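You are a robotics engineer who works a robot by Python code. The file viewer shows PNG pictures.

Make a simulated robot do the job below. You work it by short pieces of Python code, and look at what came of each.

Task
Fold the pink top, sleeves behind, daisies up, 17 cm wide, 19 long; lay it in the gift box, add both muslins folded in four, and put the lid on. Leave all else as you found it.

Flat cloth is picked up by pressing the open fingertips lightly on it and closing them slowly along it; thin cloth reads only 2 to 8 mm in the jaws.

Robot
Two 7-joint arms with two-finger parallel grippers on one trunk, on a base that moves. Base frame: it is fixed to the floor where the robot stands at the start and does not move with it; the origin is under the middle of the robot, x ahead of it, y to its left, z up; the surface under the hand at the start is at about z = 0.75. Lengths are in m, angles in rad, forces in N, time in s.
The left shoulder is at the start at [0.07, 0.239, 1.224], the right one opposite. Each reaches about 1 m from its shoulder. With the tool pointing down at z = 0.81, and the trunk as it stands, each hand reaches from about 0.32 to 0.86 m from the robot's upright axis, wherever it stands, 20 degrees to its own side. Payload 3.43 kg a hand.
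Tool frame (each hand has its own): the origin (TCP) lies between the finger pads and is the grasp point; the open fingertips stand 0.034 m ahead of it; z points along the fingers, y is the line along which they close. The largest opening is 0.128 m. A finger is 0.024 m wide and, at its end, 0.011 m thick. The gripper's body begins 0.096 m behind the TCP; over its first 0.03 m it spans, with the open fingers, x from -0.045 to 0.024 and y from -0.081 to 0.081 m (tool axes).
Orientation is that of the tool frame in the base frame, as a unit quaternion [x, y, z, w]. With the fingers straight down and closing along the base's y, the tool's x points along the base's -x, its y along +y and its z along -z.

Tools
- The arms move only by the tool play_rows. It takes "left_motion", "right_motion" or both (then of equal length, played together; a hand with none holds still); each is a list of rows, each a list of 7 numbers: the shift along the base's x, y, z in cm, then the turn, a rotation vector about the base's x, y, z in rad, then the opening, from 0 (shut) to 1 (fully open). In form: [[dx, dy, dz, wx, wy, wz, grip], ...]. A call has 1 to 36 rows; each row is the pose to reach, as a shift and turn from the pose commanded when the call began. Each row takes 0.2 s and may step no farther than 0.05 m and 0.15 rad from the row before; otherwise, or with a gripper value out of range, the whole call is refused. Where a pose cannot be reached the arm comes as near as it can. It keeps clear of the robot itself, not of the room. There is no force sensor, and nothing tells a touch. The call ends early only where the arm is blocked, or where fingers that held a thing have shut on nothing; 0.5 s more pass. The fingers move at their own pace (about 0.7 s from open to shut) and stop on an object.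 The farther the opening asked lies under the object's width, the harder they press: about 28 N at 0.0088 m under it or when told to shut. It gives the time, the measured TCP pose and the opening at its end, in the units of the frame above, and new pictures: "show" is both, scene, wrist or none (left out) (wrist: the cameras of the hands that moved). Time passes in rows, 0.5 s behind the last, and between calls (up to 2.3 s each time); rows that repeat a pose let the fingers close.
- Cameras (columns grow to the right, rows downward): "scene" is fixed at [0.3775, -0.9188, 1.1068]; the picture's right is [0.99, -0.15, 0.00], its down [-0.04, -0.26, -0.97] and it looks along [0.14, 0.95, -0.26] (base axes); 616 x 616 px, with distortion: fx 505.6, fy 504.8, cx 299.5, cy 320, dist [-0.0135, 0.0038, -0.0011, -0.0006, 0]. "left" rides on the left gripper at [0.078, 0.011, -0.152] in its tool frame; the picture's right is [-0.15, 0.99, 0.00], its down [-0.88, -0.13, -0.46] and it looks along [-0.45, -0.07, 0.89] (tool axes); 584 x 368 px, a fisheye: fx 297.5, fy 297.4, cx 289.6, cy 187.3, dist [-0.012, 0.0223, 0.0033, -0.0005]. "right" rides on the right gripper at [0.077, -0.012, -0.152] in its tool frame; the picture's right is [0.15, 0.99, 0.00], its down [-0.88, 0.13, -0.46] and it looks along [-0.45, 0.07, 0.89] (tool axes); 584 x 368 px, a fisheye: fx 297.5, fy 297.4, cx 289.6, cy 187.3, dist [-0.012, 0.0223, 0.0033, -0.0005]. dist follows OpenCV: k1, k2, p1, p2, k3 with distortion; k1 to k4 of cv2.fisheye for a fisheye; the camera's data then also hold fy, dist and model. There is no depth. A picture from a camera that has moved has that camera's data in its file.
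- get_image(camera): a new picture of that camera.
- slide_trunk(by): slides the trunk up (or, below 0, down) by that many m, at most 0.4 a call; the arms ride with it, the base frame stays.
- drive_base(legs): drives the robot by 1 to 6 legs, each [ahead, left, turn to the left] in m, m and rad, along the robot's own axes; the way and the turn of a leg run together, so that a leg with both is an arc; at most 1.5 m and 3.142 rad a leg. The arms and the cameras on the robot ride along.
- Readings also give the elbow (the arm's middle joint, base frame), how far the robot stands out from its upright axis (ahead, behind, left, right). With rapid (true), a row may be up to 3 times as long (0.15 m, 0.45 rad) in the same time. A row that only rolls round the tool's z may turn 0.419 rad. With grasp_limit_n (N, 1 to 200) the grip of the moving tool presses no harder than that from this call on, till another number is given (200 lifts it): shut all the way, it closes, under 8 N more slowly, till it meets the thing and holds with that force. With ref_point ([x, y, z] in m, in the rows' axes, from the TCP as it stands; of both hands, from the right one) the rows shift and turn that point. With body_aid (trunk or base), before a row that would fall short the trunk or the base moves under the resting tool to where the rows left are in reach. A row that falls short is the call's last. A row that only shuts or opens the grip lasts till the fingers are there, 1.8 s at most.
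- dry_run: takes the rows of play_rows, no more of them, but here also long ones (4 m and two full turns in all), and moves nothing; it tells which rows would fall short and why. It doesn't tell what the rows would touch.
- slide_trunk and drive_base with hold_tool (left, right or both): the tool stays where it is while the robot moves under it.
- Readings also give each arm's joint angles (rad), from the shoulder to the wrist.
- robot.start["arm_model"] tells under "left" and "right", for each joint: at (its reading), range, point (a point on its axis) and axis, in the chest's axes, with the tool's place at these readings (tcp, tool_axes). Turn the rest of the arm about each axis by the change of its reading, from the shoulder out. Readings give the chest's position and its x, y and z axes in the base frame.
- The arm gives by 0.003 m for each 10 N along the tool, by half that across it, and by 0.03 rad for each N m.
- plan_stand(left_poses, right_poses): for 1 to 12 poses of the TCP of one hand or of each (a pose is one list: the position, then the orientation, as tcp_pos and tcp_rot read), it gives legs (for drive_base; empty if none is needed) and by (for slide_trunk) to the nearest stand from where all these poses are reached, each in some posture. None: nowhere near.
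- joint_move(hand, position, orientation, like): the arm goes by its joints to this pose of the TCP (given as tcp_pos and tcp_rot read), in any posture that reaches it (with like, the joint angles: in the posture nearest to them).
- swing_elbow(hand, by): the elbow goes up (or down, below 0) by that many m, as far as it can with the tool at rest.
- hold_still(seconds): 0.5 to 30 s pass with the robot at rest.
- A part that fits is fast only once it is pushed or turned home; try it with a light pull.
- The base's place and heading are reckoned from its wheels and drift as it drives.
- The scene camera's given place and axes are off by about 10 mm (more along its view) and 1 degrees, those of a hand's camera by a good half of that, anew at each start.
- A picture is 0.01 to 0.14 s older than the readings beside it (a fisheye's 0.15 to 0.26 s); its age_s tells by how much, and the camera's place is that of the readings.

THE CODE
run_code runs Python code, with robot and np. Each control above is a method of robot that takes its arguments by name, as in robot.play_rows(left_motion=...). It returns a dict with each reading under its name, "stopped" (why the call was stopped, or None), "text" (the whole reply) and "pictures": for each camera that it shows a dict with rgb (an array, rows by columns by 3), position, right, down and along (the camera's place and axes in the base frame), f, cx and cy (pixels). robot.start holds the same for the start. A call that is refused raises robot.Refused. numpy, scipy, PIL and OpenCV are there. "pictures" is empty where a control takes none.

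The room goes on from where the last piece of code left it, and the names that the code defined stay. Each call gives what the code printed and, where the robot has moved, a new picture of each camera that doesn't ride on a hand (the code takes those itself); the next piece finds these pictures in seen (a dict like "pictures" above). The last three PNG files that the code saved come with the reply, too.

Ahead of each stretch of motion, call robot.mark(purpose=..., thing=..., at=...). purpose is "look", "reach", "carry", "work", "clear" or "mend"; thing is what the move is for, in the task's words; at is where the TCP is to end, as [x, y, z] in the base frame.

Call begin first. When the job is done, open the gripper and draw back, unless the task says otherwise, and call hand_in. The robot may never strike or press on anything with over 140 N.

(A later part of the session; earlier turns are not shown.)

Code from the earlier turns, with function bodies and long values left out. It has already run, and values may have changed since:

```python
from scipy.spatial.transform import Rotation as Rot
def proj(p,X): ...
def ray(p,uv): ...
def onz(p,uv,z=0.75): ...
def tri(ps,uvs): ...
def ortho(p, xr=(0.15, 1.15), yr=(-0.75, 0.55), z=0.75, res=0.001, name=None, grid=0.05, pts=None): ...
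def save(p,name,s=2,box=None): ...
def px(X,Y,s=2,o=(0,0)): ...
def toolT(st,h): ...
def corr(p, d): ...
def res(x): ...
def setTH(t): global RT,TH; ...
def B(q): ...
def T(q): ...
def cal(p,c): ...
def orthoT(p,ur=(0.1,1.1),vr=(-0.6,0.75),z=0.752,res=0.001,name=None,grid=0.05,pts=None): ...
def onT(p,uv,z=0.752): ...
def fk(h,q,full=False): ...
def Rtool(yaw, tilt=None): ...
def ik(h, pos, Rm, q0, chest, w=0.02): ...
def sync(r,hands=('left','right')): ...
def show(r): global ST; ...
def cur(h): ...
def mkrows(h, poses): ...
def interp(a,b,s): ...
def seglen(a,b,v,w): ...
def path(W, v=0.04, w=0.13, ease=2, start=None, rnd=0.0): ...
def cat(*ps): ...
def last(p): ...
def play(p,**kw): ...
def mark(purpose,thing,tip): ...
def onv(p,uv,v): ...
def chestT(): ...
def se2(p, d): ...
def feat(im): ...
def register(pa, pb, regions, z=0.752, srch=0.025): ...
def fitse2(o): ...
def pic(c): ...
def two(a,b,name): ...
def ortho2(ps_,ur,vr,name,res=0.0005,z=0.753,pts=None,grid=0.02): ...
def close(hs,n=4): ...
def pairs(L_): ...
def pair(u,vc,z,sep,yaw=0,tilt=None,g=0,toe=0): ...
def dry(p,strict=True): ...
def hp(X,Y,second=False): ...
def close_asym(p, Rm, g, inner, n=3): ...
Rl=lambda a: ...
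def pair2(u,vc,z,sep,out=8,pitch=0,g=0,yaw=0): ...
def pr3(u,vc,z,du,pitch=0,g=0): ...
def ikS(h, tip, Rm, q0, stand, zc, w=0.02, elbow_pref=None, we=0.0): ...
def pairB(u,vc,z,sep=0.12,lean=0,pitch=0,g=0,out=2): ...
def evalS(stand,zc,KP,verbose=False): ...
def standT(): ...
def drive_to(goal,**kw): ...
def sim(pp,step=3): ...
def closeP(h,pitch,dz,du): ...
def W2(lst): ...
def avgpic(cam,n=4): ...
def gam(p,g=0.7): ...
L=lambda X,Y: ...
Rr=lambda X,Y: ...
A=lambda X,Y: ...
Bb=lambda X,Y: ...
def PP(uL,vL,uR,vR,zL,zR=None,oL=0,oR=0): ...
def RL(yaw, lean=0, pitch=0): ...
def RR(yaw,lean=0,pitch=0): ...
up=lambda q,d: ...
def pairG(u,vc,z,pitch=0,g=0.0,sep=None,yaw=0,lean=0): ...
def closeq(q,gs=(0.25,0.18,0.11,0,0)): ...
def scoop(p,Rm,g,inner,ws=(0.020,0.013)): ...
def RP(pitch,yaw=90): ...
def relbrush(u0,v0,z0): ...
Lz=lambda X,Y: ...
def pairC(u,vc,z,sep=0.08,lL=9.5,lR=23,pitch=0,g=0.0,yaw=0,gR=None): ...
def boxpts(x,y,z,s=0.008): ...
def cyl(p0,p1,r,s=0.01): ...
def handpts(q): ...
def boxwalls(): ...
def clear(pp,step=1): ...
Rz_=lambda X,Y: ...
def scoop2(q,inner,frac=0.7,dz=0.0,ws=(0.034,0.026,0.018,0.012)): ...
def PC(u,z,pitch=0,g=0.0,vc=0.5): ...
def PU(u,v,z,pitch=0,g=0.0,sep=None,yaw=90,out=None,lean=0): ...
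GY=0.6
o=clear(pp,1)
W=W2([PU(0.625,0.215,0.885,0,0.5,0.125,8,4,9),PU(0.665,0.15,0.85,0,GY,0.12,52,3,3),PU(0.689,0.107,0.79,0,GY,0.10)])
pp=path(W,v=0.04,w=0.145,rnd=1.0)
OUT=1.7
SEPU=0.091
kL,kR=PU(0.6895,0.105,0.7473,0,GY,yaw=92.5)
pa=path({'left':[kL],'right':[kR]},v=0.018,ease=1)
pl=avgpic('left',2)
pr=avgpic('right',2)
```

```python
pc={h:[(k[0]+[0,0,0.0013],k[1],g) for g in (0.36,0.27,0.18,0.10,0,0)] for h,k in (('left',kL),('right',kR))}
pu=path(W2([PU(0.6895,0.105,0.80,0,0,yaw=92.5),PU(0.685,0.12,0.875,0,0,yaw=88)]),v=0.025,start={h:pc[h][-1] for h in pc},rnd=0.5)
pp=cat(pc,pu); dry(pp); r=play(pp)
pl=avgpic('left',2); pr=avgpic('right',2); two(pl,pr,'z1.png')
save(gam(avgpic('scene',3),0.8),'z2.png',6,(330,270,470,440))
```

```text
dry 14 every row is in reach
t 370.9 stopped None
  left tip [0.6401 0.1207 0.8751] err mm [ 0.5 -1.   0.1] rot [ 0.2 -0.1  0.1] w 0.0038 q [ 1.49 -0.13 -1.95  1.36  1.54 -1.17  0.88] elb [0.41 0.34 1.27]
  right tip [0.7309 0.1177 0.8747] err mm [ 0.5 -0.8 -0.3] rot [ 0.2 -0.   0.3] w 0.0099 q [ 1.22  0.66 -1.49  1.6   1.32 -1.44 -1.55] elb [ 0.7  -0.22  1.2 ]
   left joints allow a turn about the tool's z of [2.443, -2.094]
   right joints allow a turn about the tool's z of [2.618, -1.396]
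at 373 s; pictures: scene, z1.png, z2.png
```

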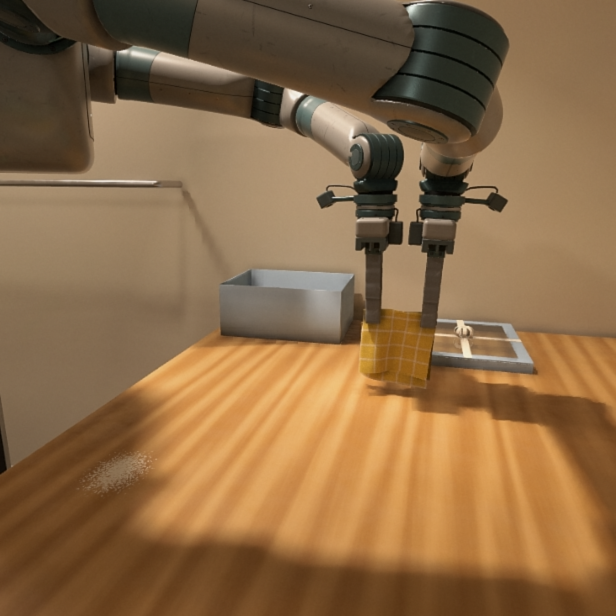

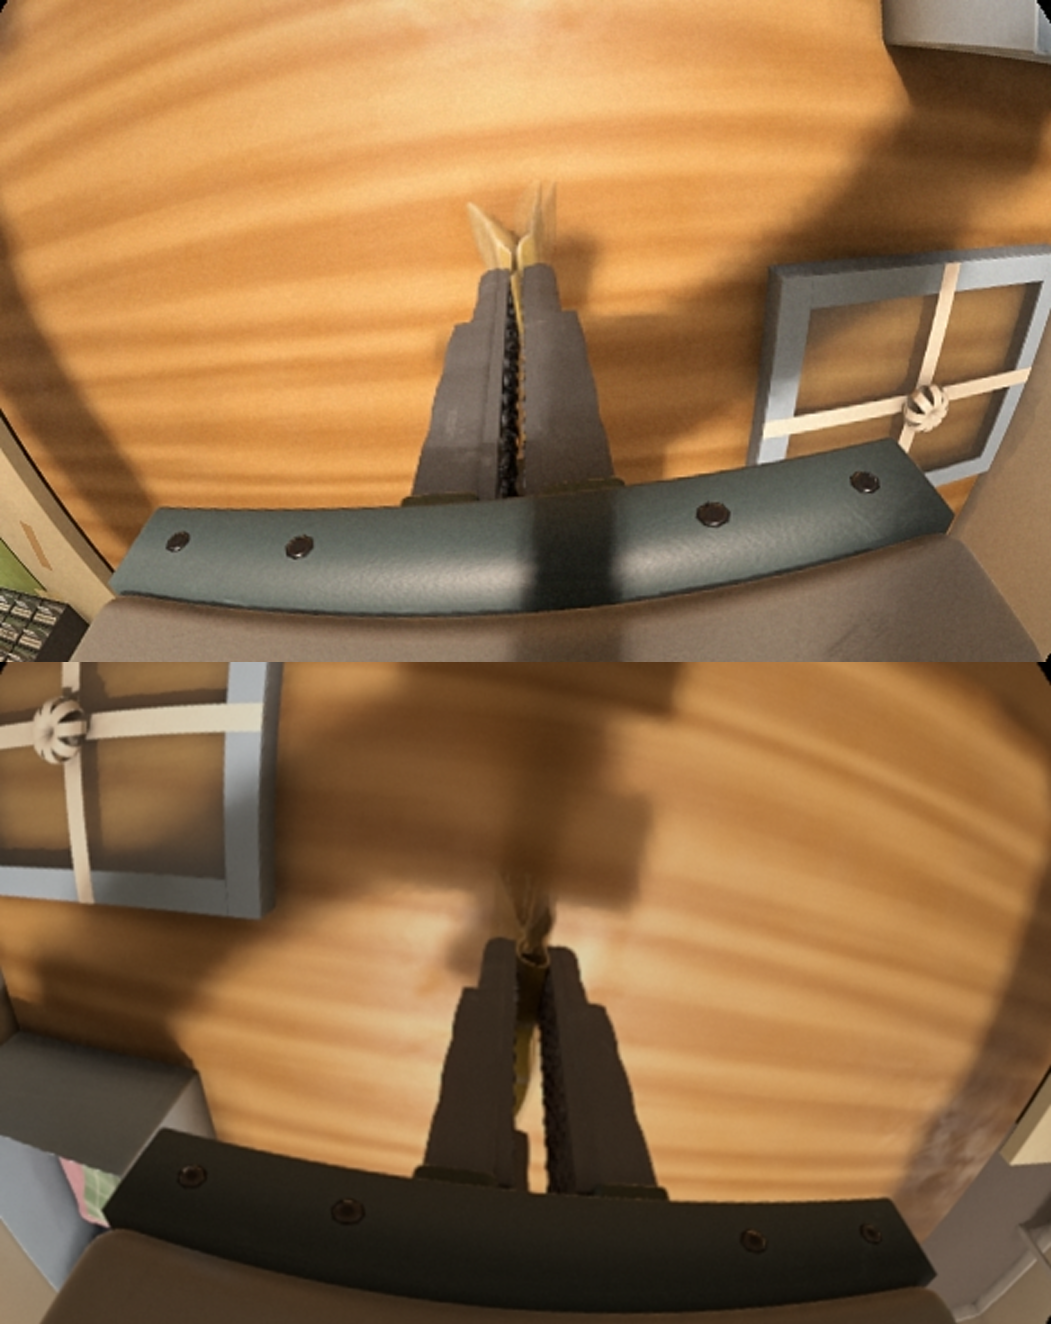

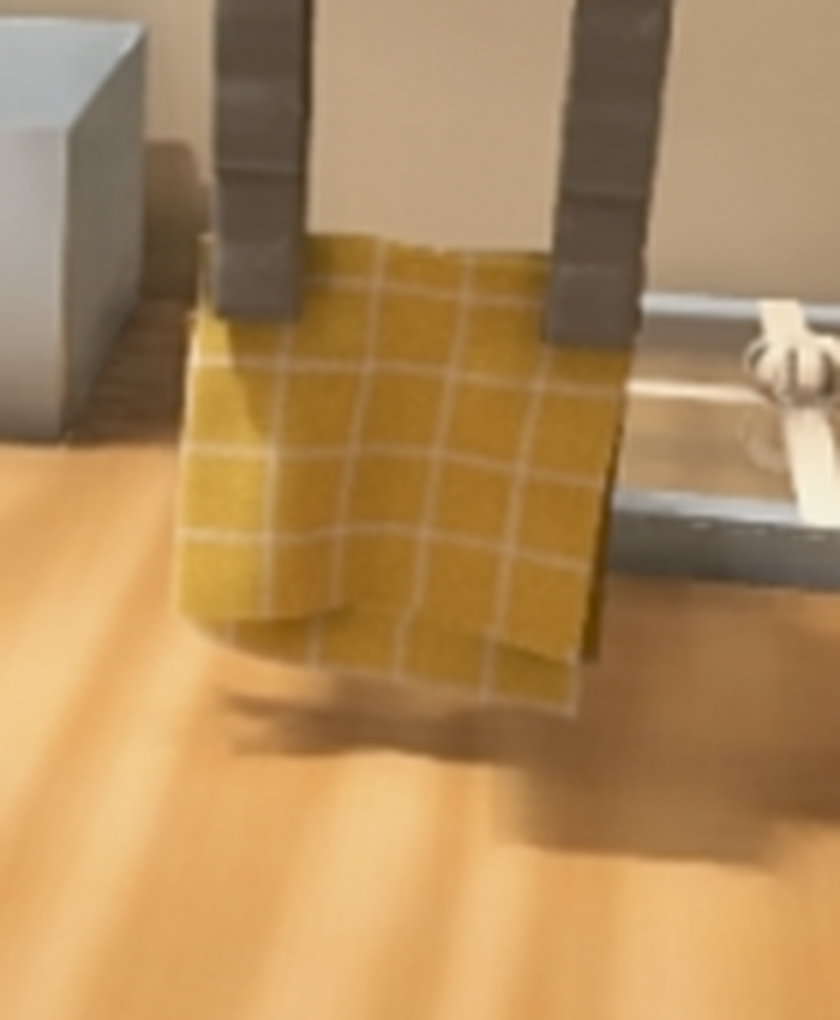

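```python
mark('carry','yellow muslin',(0.39,0.48,0.81))
pu=path(W2([PU(0.66,0.195,1.005,0,0,yaw=57)]),v=0.03,w=0.11); clear(pu,2); sim(pu,2); dry(pu); r=play(pu)
r=drive_to((0.094,-0.063,67.5))
pl=avgpic('left',2); pr=avgpic('right',2); two(pl,pr,'z1.png')
```

```text
hand-hand min 0.001 at 2 | max v L 0.493 R 0.250 | box L 0.203 R 0.273
left q end [ 1.66  0.1  -1.83  1.51  1.68 -1.3   0.19] q4 1.34 1.51 elbow min [0.36 0.35 1.27] max [0.4  0.43 1.35] err 0.0
right q end [ 1.37  0.57 -1.39  1.66  1.44 -1.63 -0.88] q4 1.59 1.66 elbow min [ 0.7  -0.21  1.2 ] max [ 0.71 -0.17  1.25] err 0.0
dry 8 every row is in reach
t 375.2 stopped None
  left tip [0.622  0.2186 1.0052] err mm [ 0.1 -1.   0.2] rot [-0.2  0.  -0.1] w 0.0038 q [ 1.68  0.1  -1.84  1.54  1.69 -1.28  0.22] elb [0.36 0.43 1.36]
  right tip [0.6989 0.1699 1.0052] err mm [ 0.8 -0.4  0.2] rot [0.1 0.1 0. ] w 0.0099 q [ 1.38  0.58 -1.39  1.68  1.44 -1.64 -0.87] elb [ 0.71 -0.17  1.25]
   left joints allow a turn about the tool's z of [2.443, -2.618]
   right joints allow a turn about the tool's z of [2.618, -2.094]
t 377.4 stopped None
  left tip [0.387  0.4595 1.0052] err mm [-2.350e+02  2.392e+02  2.000e-01] rot [-0.1  0.1 32.7] w 0.0038 q [ 1.68  0.1  -1.84  1.53  1.69 -1.29  0.22] elb [0.05 0.49 1.36]
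  right tip [0.4782 0.4591 1.0046] err mm [-219.6  289.4   -0.4] rot [ 0.1  0.2 32.7] w 0.0099 q [ 1.38  0.58 -1.39  1.68  1.44 -1.64 -0.87] elb [0.67 0.18 1.25]
stand [ 9.0000e-02 -5.9000e-02  6.7621e+01]
at 378 s; pictures: scene, z1.png
```

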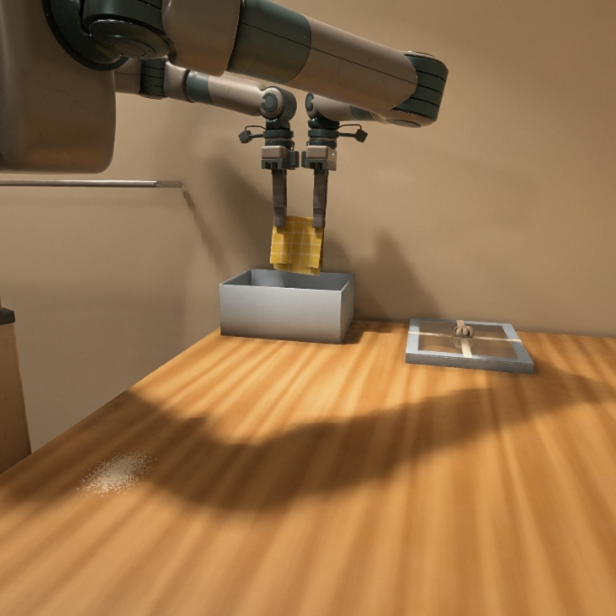

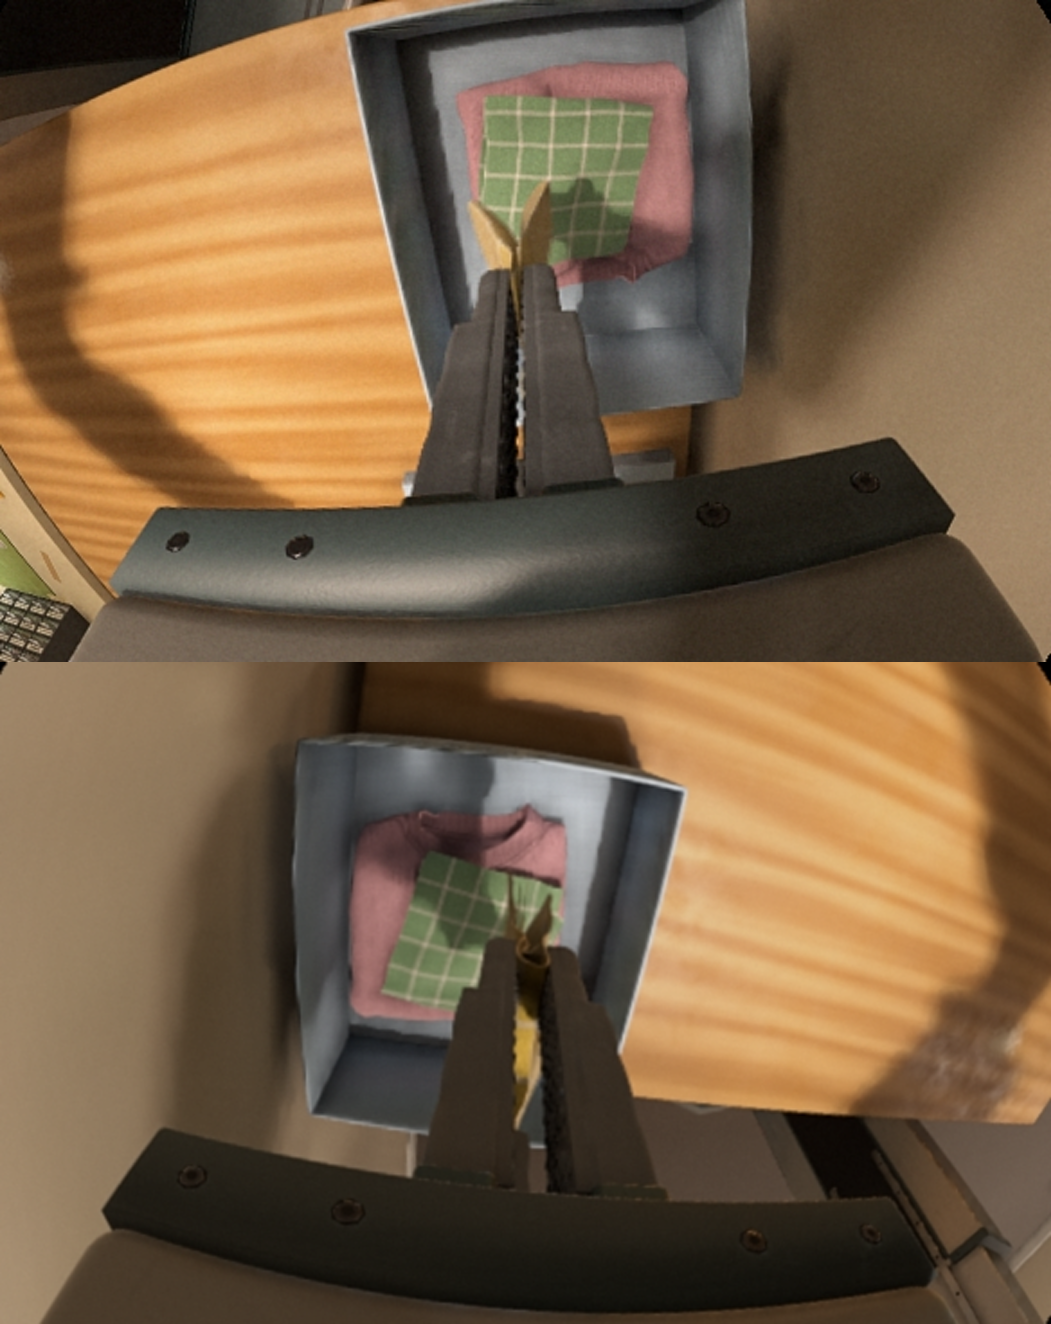

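```python
for n,a_,b_ in [('rim near-right',(349,32),None),('rim far-left',(741,398),(299,741)),('rim near-left',(745,-2),(312,1113)),('rim far-right',None,(684,790))]:
    o=[]
    if a_: o.append(onT(pl,hp(*a_,False),0.8735)[0].round(4))
    if b_: o.append(onT(pr,hp(*b_,True),0.8735)[0].round(4))
    print(n,o)
for n,a_,b_ in [('gc near-left',(653,103),(383,993)),('gc far-left',(624,251),(428,852)),('g',(619,113),(415,990)),('g',(585,145),(448,968)),('g',(609,205),(435,910))]:
    X,e=tri([pl,pr],[hp(*a_,False),hp(*b_,True)]); print(n,T(X).round(4),e)
ortho2([gam(pl),gam(pr)],(0.24,0.58),(0.36,0.63),'z2.png',0.0004,0.795)
UC=0.392
p1=path(W2([PU(0.41,0.535,0.975,-11),PU(UC,0.574,0.91,-18)]),v=0.03,rnd=0.7)
p2=path(W2([PU(UC,0.572,0.885,-18),PU(UC,0.55,0.857,-18),PU(UC,0.505,0.828,-18),PU(UC,0.462,0.816,-17)]),v=0.02,rnd=0.7,start={h:p1[h][-1] for h in p1})
pp=cat(p1,p2); o=clear(pp,1); print(o.round(3)); sim(pp,2); dry(pp)
```

```text
rim near-right [array([0.262 , 0.3768, 0.8735])]
rim far-left [array([0.5496, 0.605 , 0.8735]), array([0.5457, 0.6058, 0.8735])]
rim near-left [array([0.2695, 0.6076, 0.8735]), array([0.2616, 0.6061, 0.8735])]
rim far-right [array([0.5445, 0.3769, 0.8735])]
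gc near-left [0.3381 0.5624 0.7954] [0.0002, 0.0002]
gc far-left [0.4584 0.5344 0.7763] [0.0008, 0.0008]
g [0.3437 0.536  0.7933] [0.0006, 0.0006]
g [0.3658 0.5095 0.7887] [0.0, 0.0]
g [0.4148 0.5236 0.7878] [0.0005, 0.0005]
hand-hand min 0.004 at 6 | max v L 0.611 R 0.611 | box L 0.031 R 0.031
[[0.004 0.559 0.546 0.151 0.14 ]
 [0.005 0.56  0.557 0.155 0.135]
 [0.004 0.573 0.573 0.141 0.13 ]
 [0.004 0.587 0.587 0.119 0.119]
 [0.004 0.597 0.597 0.095 0.095]
 [0.004 0.604 0.604 0.07  0.07 ]
 [0.004 0.609 0.609 0.053 0.053]
 [0.004 0.611 0.611 0.045 0.045]
 [0.004 0.611 0.611 0.039 0.039]
 [0.004 0.609 0.609 0.031 0.031]
 [0.004 0.6   0.6   0.031 0.031]
 [0.004 0.587 0.587 0.044 0.044]
 [0.004 0.572 0.572 0.06  0.06 ]
 [0.004 0.556 0.555 0.066 0.066]
 [0.004 0.553 0.538 0.053 0.053]
 [0.004 0.55  0.52  0.048 0.048]
 [0.004 0.548 0.508 0.048 0.048]
 [0.004 0.547 0.502 0.046 0.046]
 [0.004 0.547 0.502 0.046 0.046]]
left q end [ 1.44  0.04 -2.11  1.6   1.11 -1.16  0.6 ] q4 1.46 1.6 elbow min [0.04 0.48 1.25] max [0.07 0.5  1.36] err 0.0
right q end [ 1.04  0.6  -1.5   1.77  0.9  -1.2  -0.73] q4 1.5 1.77 elbow min [0.62 0.13 1.14] max [0.67 0.2  1.25] err 0.0
dry 18 every row is in reach
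at 379 s; pictures: scene, z2.png
```

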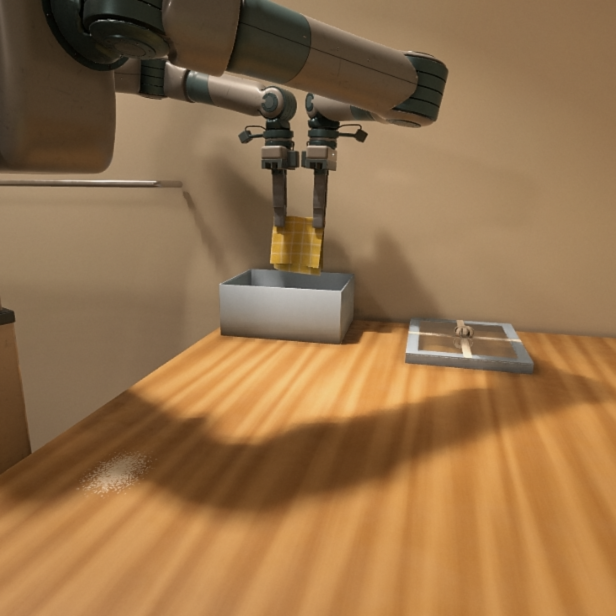

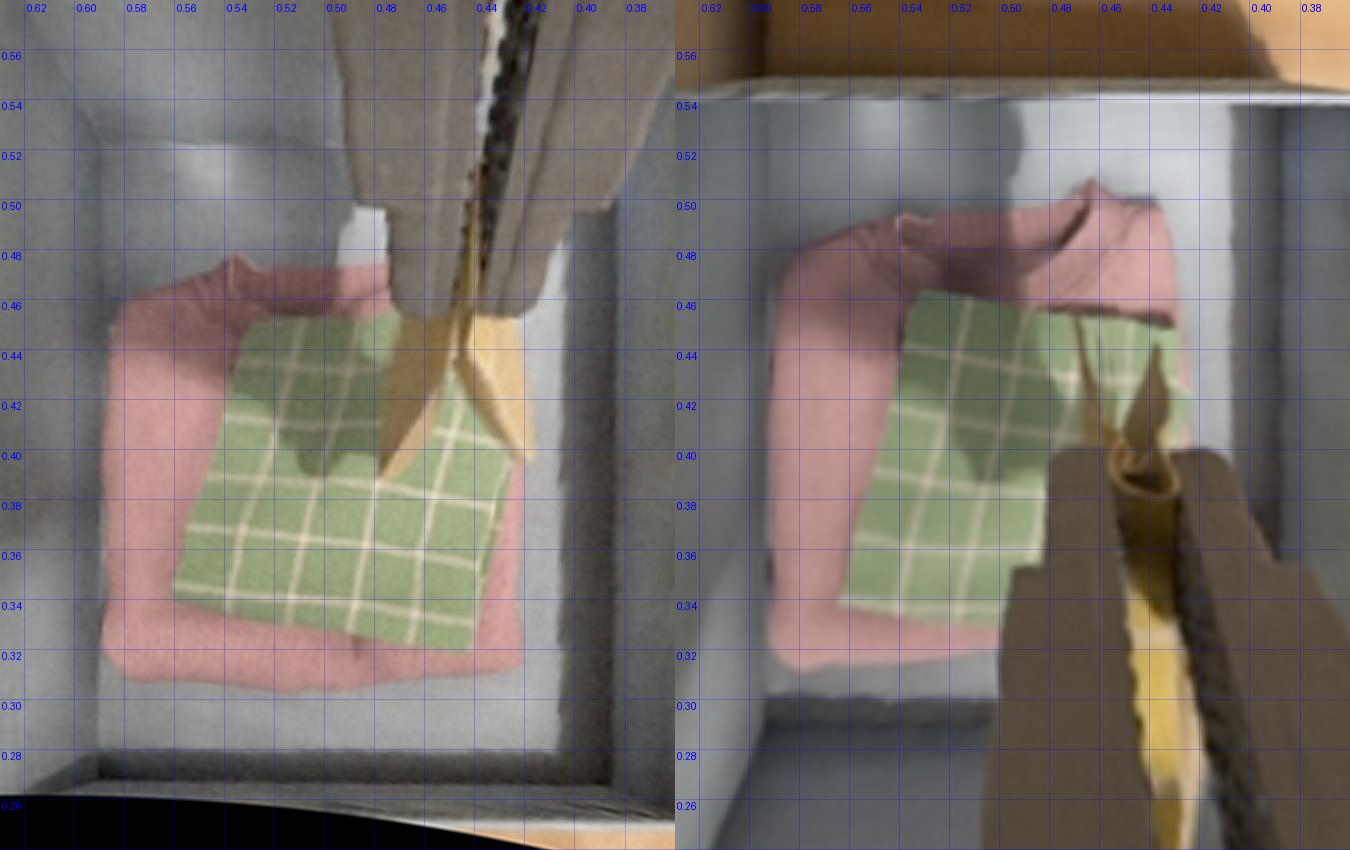

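```python
p1=path(W2([PU(0.41,0.53,0.975,-12),PU(UC,0.573,0.912,-19)]),v=0.03,rnd=0.7)
p2=path(W2([PU(UC,0.574,0.88,-19),PU(UC,0.553,0.85,-19),PU(UC,0.505,0.824,-19),PU(UC,0.454,0.812,-17)]),v=0.02,rnd=0.7,start={h:p1[h][-1] for h in p1})
pp=cat(p1,p2); o=clear(pp,1); dry(pp); r=play(pp)
pl=avgpic('left',3); pr=avgpic('right',3); two(gam(pl),gam(pr),'z1.png')
```

```text
hand-hand min 0.004 at 5 | max v L 0.608 R 0.608 | box L 0.025 R 0.025
dry 19 every row is in reach
t 383.1 stopped None
  left tip [0.3459 0.4541 0.8125] err mm [-0.6  0.1  0.5] rot [-0.2  0.1 -0.1] w 0.0038 q [ 1.45  0.04 -2.12  1.64  1.09 -1.17  0.64] elb [0.07 0.48 1.25]
  right tip [0.4367 0.4539 0.8121] err mm [-0.8 -0.   0.1] rot [-0.1  0.1  0. ] w 0.0101 q [ 1.04  0.61 -1.5   1.8   0.88 -1.22 -0.71] elb [0.66 0.12 1.13]
   left joints allow a turn about the tool's z of [2.443, -2.793]
   right joints allow a turn about the tool's z of [2.618, -2.443]
at 383 s; pictures: scene, z1.png
```

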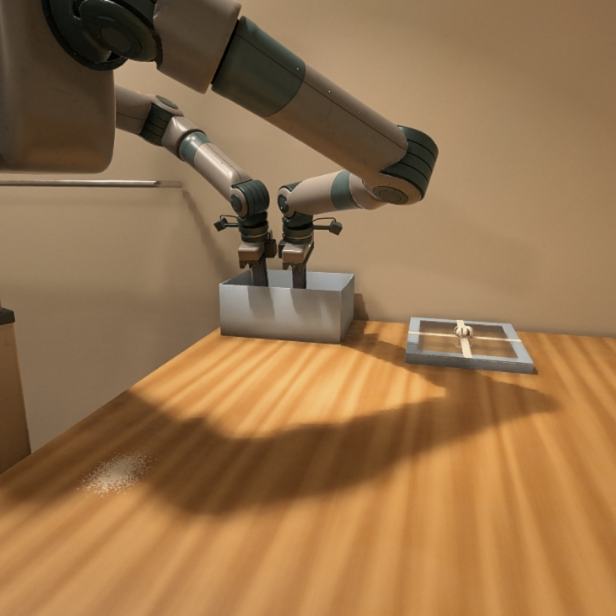

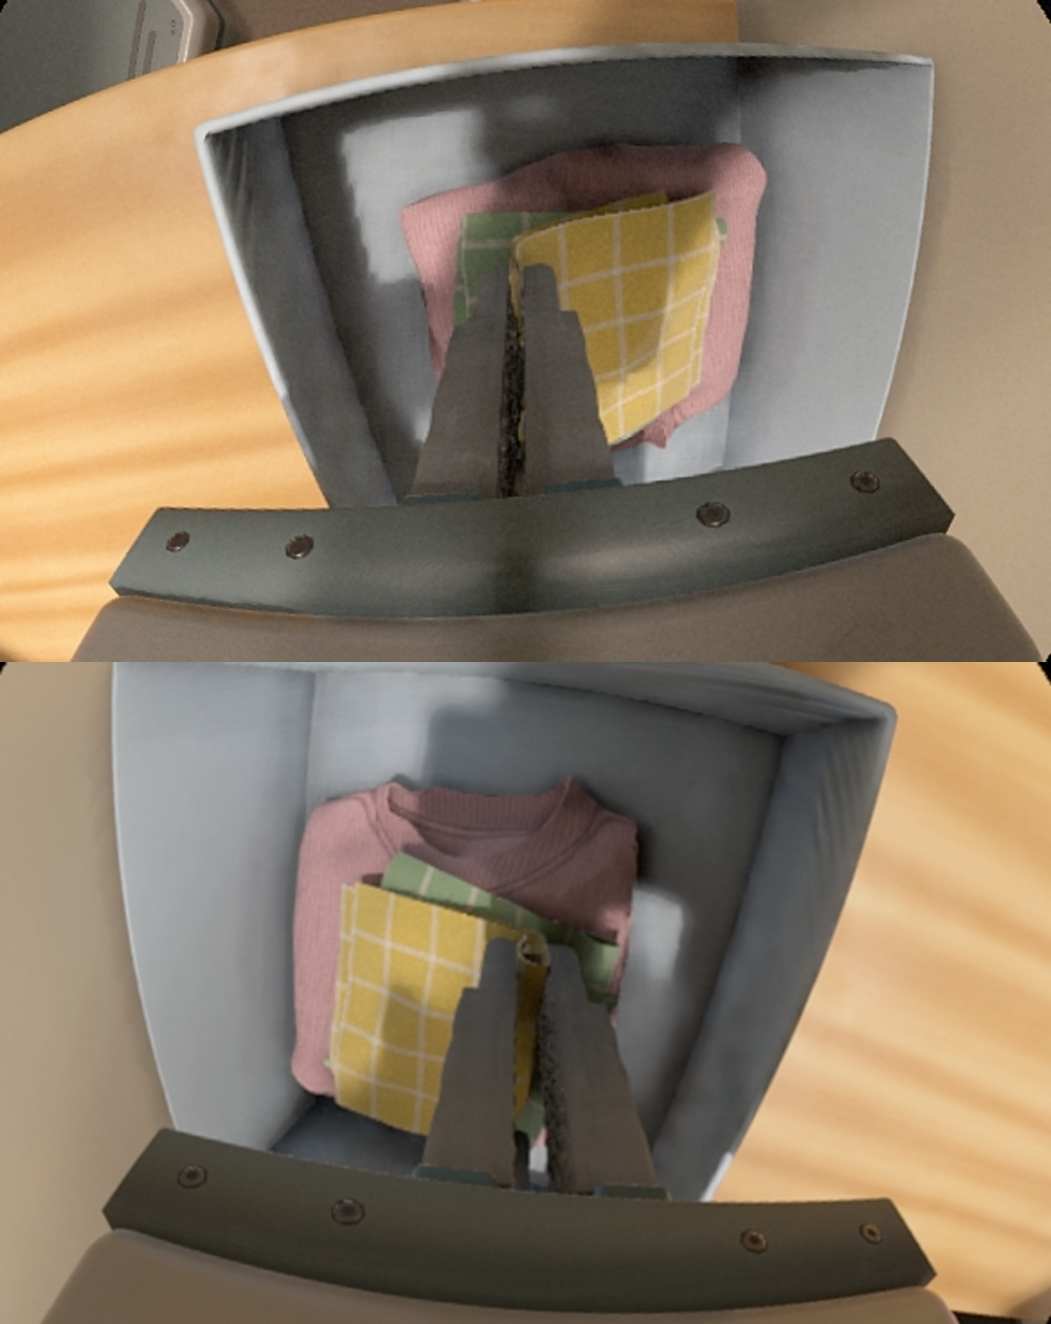

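```python
rel=W2([PU(UC,0.452,0.812,-16,0.13),PU(UC,0.447,0.812,-13,0.19),PU(UC,0.438,0.811,-8,0.21),PU(UC,0.429,0.811,-4,0.21),PU(UC,0.423,0.816,-1,0.21)])
pb=path(W2([PU(UC,0.423,0.845,0,0.21),PU(UC+0.005,0.435,0.91,0,0.6,0.13)]),v=0.03,start={h:rel[h][-1] for h in rel},rnd=0.5)
pp=cat(rel,pb); o=clear(pp,1); dry(pp)
mark('clear','yellow muslin',(UC,0.435,0.91)); r=play(pp)
pl=avgpic('left',4); pr=avgpic('right',4); two(gam(pl),gam(pr),'z1.png')
ortho2([gam(pl),gam(pr)],(0.28,0.52),(0.39,0.62),'z2.png',0.0003,0.797)
```

```text
hand-hand min 0.004 at 5 | max v L 0.572 R 0.516 | box L 0.015 R 0.015
dry 11 every row is in reach
t 386.0 stopped None
  left tip [0.3307 0.435  0.91  ] err mm [-1.3  0.   0. ] rot [-0.  -0.1 -0.1] w 0.0771 q [ 1.57  0.19 -1.94  1.71  1.49 -1.18  0.35] elb [0.01 0.51 1.3 ]
  right tip [0.4612 0.4352 0.9102] err mm [-0.8  0.1  0.2] rot [0.  0.1 0. ] w 0.0766 q [ 1.24  0.58 -1.46  1.73  1.31 -1.52 -0.83] elb [0.67 0.16 1.2 ]
   left joints allow a turn about the tool's z of [3.316, -2.618]
   right joints allow a turn about the tool's z of [4.014, -2.094]
at 386 s; pictures: scene, z1.png, z2.png
```

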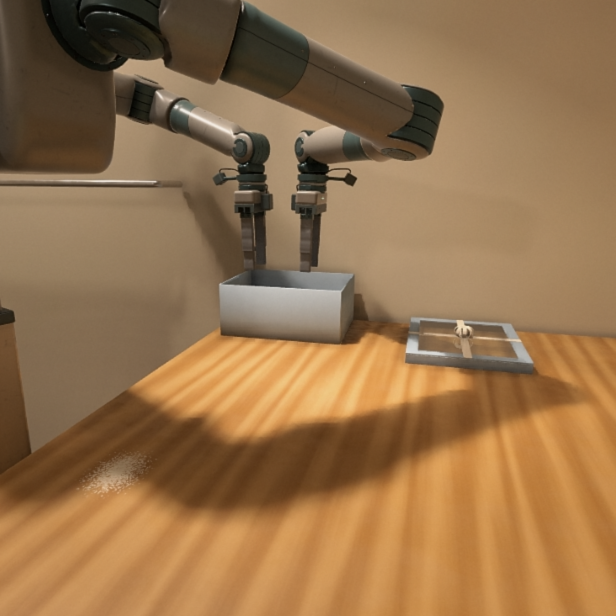

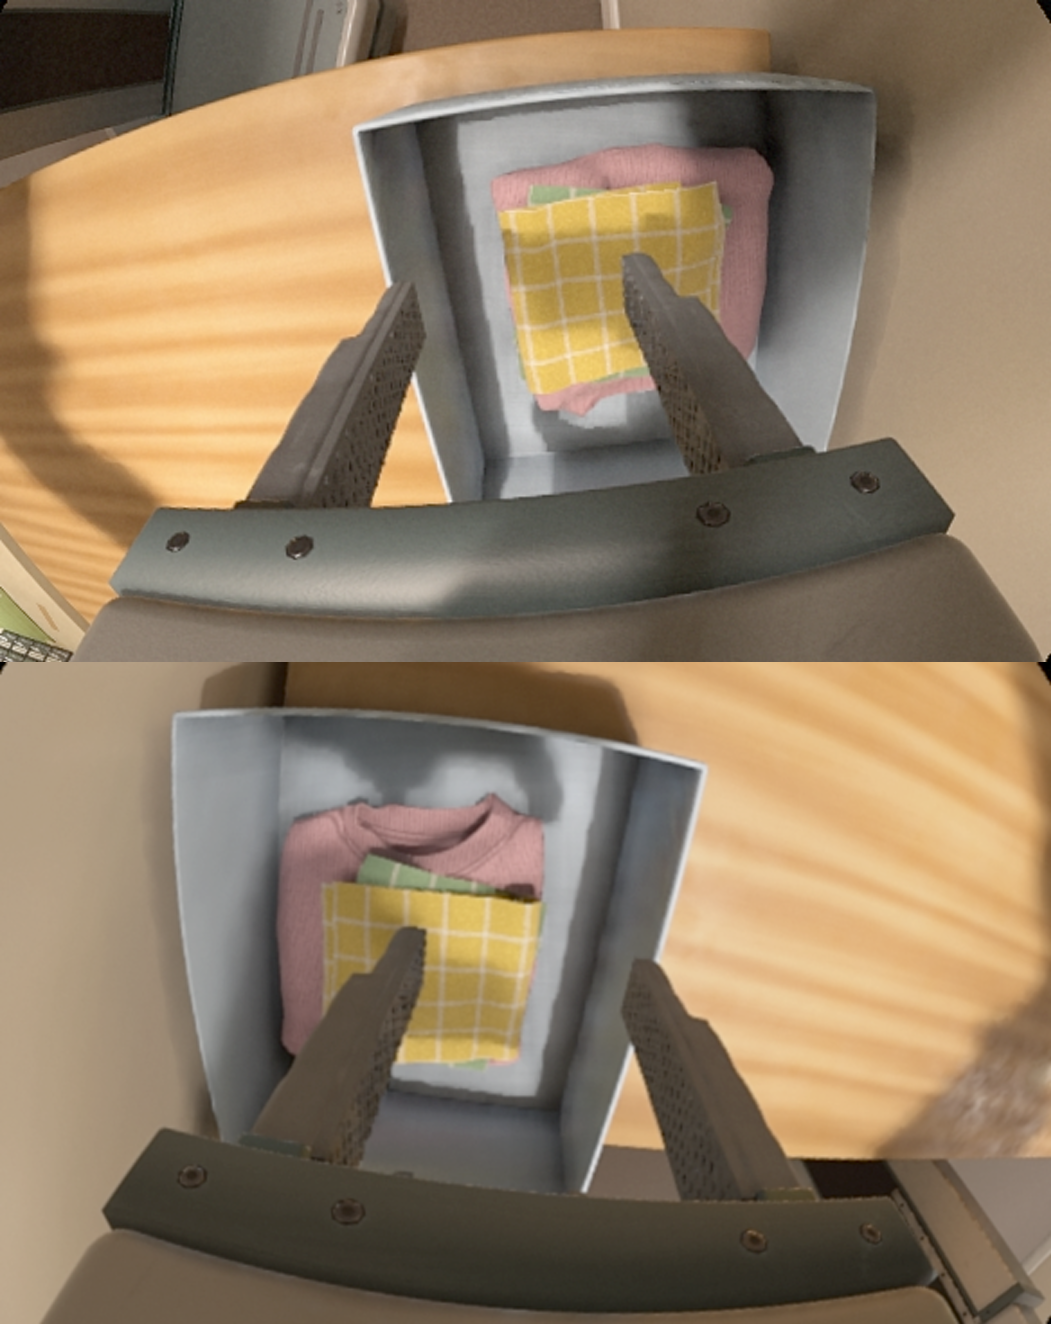

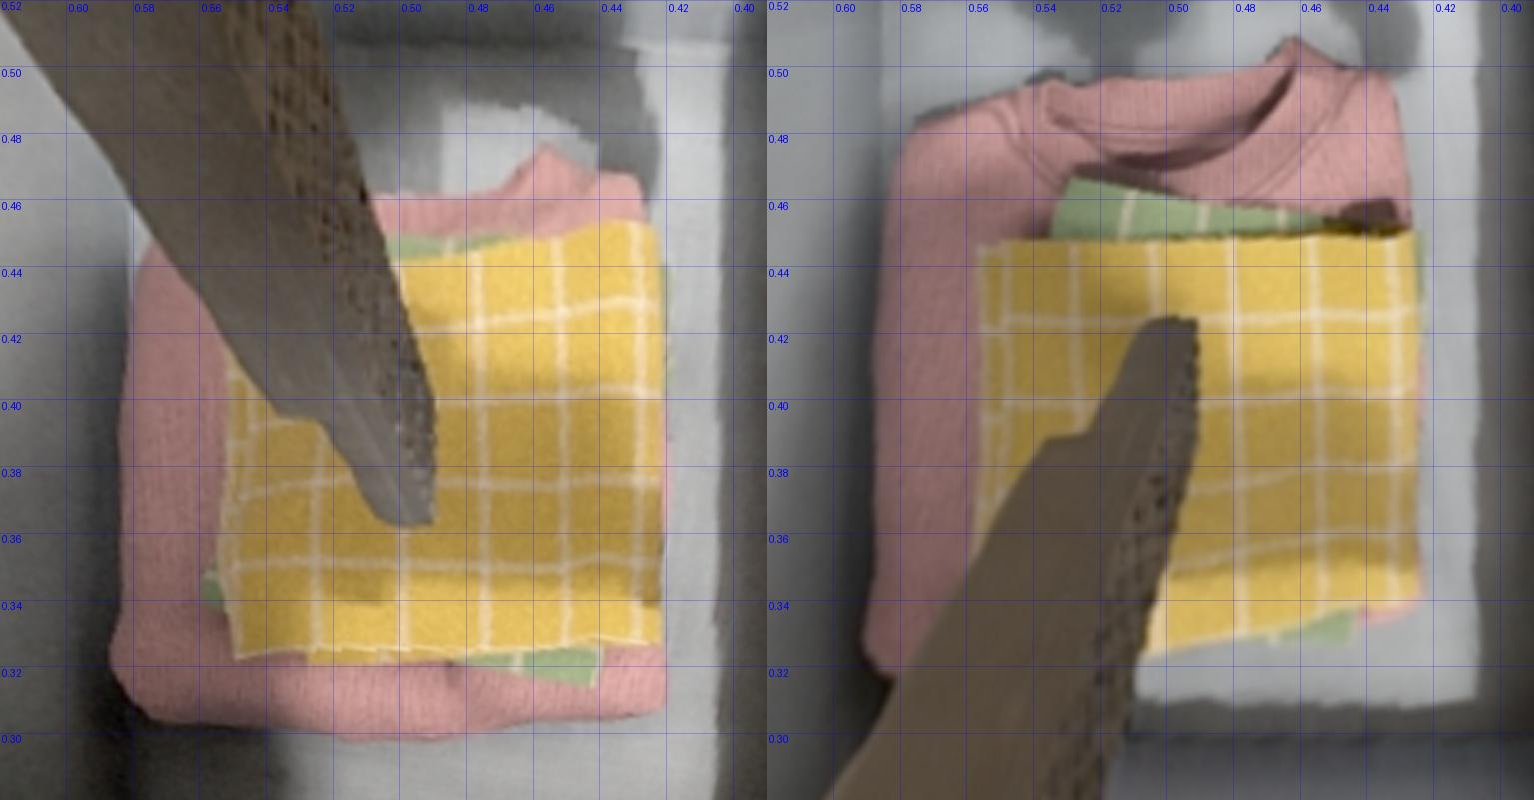

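```python
PLy,PRy=pl,pr
for n,a_,b_ in [('collar R',(584,414),(493,794)),('far-right sh',(541,407),(545,822)),('near-left',(765,160),(290,1048)),('near-right',(492,178),(520,1062)),('yel far-right',(535,395),(541,903))]:
    X,e=tri([pl,pr],[hp(*a_,False),hp(*b_,True)]); print(n,T(X).round(4),e)
print('left edge',[onT(pr,hp(*b_,True),0.775)[0].round(3) for b_ in [(283,850),(279,920),(282,1000)]],[onT(pl,hp(*b_,False),0.775)[0].round(3) for b_ in [(768,230),(764,300)]])
print('right edge',[onT(pr,hp(*b_,True),0.77)[0].round(3) for b_ in [(545,830),(543,900),(535,985),(521,1058)]],[onT(pl,hp(*b_,False),0.77)[0].round(3) for b_ in [(491,185),(508,290)]])
print('near edge',[onT(pl,hp(*b_,False),0.78)[0].round(3) for b_ in [(500,174),(560,163),(640,146),(745,148)]])
orthoT(gam(pr),(0.23,0.58),(0.35,0.64),0.8735,0.0003,'z1.png',0.01,None)
orthoT(gam(pl),(0.23,0.58),(0.35,0.64),0.8735,0.0003,'z2.png',0.01,None)
```

```text
collar R [0.5039 0.4614 0.7596] [0.0017, 0.0017]
far-right sh [0.4912 0.4283 0.7609] [0.0009, 0.0009]
near-left [0.3141 0.5885 0.7858] [0.0015, 0.0015]
near-right [0.3137 0.4187 0.7626] [0.0, 0.0]
yel far-right [0.4514 0.4267 0.8013] [0.0003, 0.0003]
left edge [array([0.459, 0.592, 0.775]), array([0.41 , 0.596, 0.775]), array([0.347, 0.598, 0.775])] [array([0.364, 0.595, 0.775]), array([0.415, 0.594, 0.775])]
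right edge [array([0.488, 0.429, 0.77 ]), array([0.443, 0.423, 0.77 ]), array([0.383, 0.419, 0.77 ]), array([0.323, 0.419, 0.77 ])] [array([0.317, 0.418, 0.77 ]), array([0.388, 0.418, 0.77 ])]
near edge [array([0.309, 0.425, 0.78 ]), array([0.307, 0.461, 0.78 ]), array([0.301, 0.509, 0.78 ]), array([0.307, 0.576, 0.78 ])]
at 386 s; pictures: z1.png, z2.png
```

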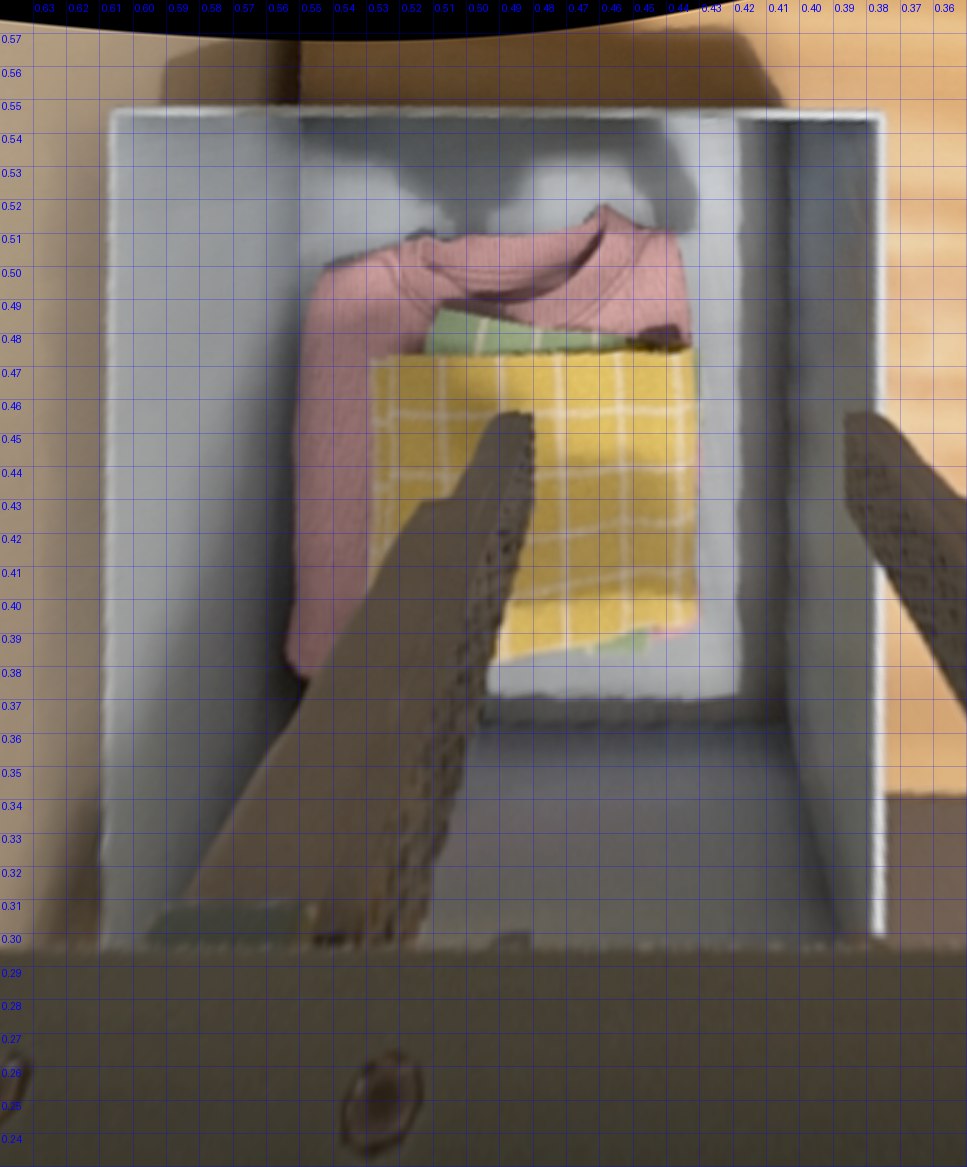

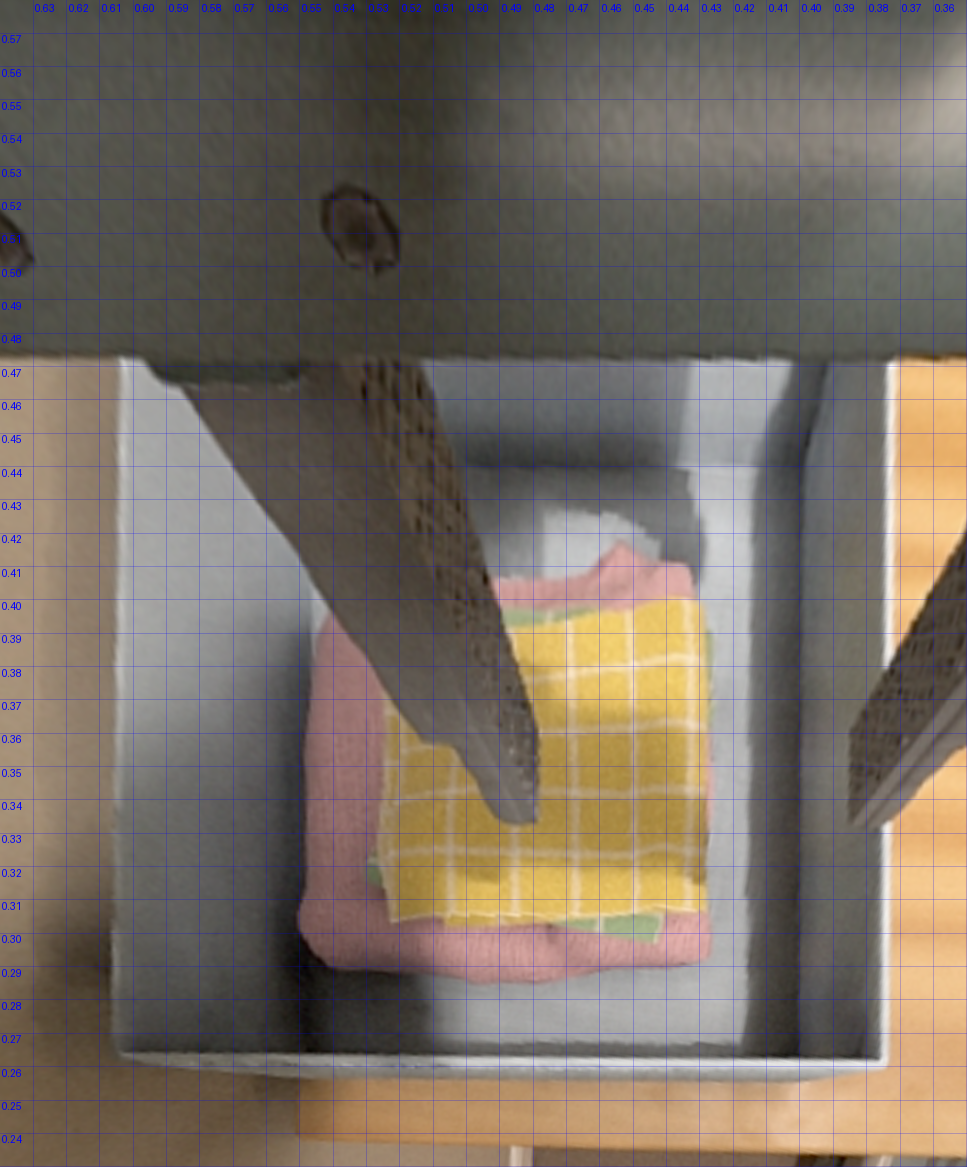

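```python
def tiltto(Rm,dirdeg,ang):  # tips lean toward table direction dirdeg
    ax=np.array([np.sin(np.radians(dirdeg)),-np.cos(np.radians(dirdeg)),0]); return Rot.from_rotvec(ax*np.radians(ang)).as_matrix()@Rm
Lp=(np.array([0.25,0.27,0.92]),tiltto(Rtool(40),40,12),1.0); print(Lp[1][:,2])
Rh=(np.array([0.822,0.428,0.86]),Rtool(180),0.6)
pp=path({'left':[(np.array([0.29,0.36,0.92]),tiltto(Rtool(18),40,6),0.8),Lp],'right':[(np.array([0.62,0.432,0.915]),Rtool(180),0.6),Rh]},v=0.045,rnd=1.0)
clear(pp,2); sim(pp,2); dry(pp,False)
print(robot.dry_run(right_motion=mkrows('right',[Rh,(np.array([0.822,0.428,0.774]),Rtool(180),0.6)]))['text'])
```

```text
[ 0.1592696   0.13364306 -0.9781476 ]
hand-hand min 0.055 at 0 | max v L 0.577 R 0.516 | box L 0.037 R 0.038
left q end [ 1.42  0.18 -1.91  2.34  1.   -1.46  1.76] q4 1.71 2.34 elbow min [-0.    0.5   1.25] max [0.01 0.51 1.3 ] err 0.0
right q end [ 1.23  0.7  -1.41  0.79  1.42 -1.35 -1.87] q4 0.79 1.7 elbow min [0.67 0.1  1.2 ] max [0.71 0.16 1.22] err 0.0
dry 11 every row is in reach
every row is in reach
at 386 s; pictures: scene
```

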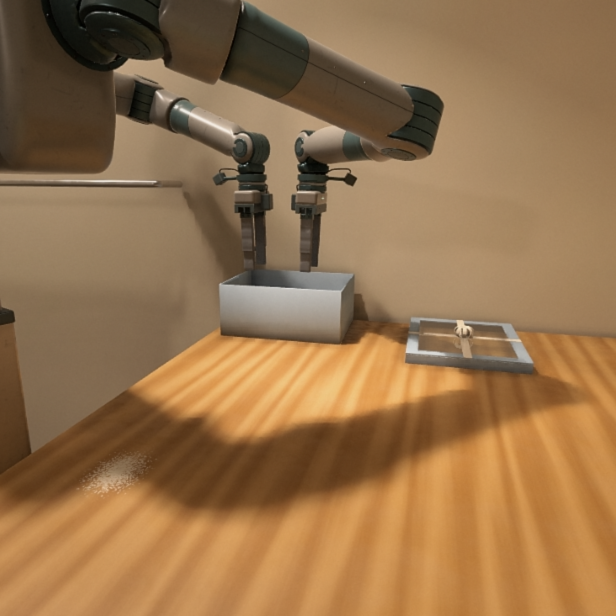

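```python
Lp=(np.array([0.255,0.27,0.935]),tiltto(Rtool(40),40,12),1.0)
pp=path({'left':[(np.array([0.29,0.36,0.925]),tiltto(Rtool(18),40,6),0.8),Lp],'right':[(np.array([0.62,0.432,0.915]),Rtool(180),0.6),Rh]},v=0.045,rnd=1.0)
mark('reach','lid',(0.822,0.428,0.775)); r=play(pp)
pl=avgpic('left',4); pr=avgpic('right',4); two(gam(pl),gam(pr),'z1.png')
PLbox=pl; PRlid=pr
orthoT(gam(pr),(0.66,0.98),(0.25,0.62),0.7728,0.0003,'z2.png',0.01,None)
save(gam(avgpic('scene',4),0.9),'z3.png',7,(395,290,545,390))
```

```text
t 389.4 stopped None
  left tip [0.254  0.2701 0.9352] err mm [-1.   0.1  0.2] rot [-0.   0.  -0.2] w 0.126 q [ 1.5   0.17 -1.92  2.37  1.04 -1.42  1.8 ] elb [0.02 0.5  1.28]
  right tip [0.8208 0.4286 0.8599] err mm [-1.2  0.6 -0.1] rot [0. 0. 0.] w 0.0766 q [ 1.23  0.72 -1.4   0.86  1.41 -1.36 -1.83] elb [0.7  0.12 1.21]
   left joints allow a turn about the tool's z of [3.665, -1.571]
   right joints allow a turn about the tool's z of [4.887, -1.047]
at 389 s; pictures: scene, z1.png, z2.png, z3.png
```

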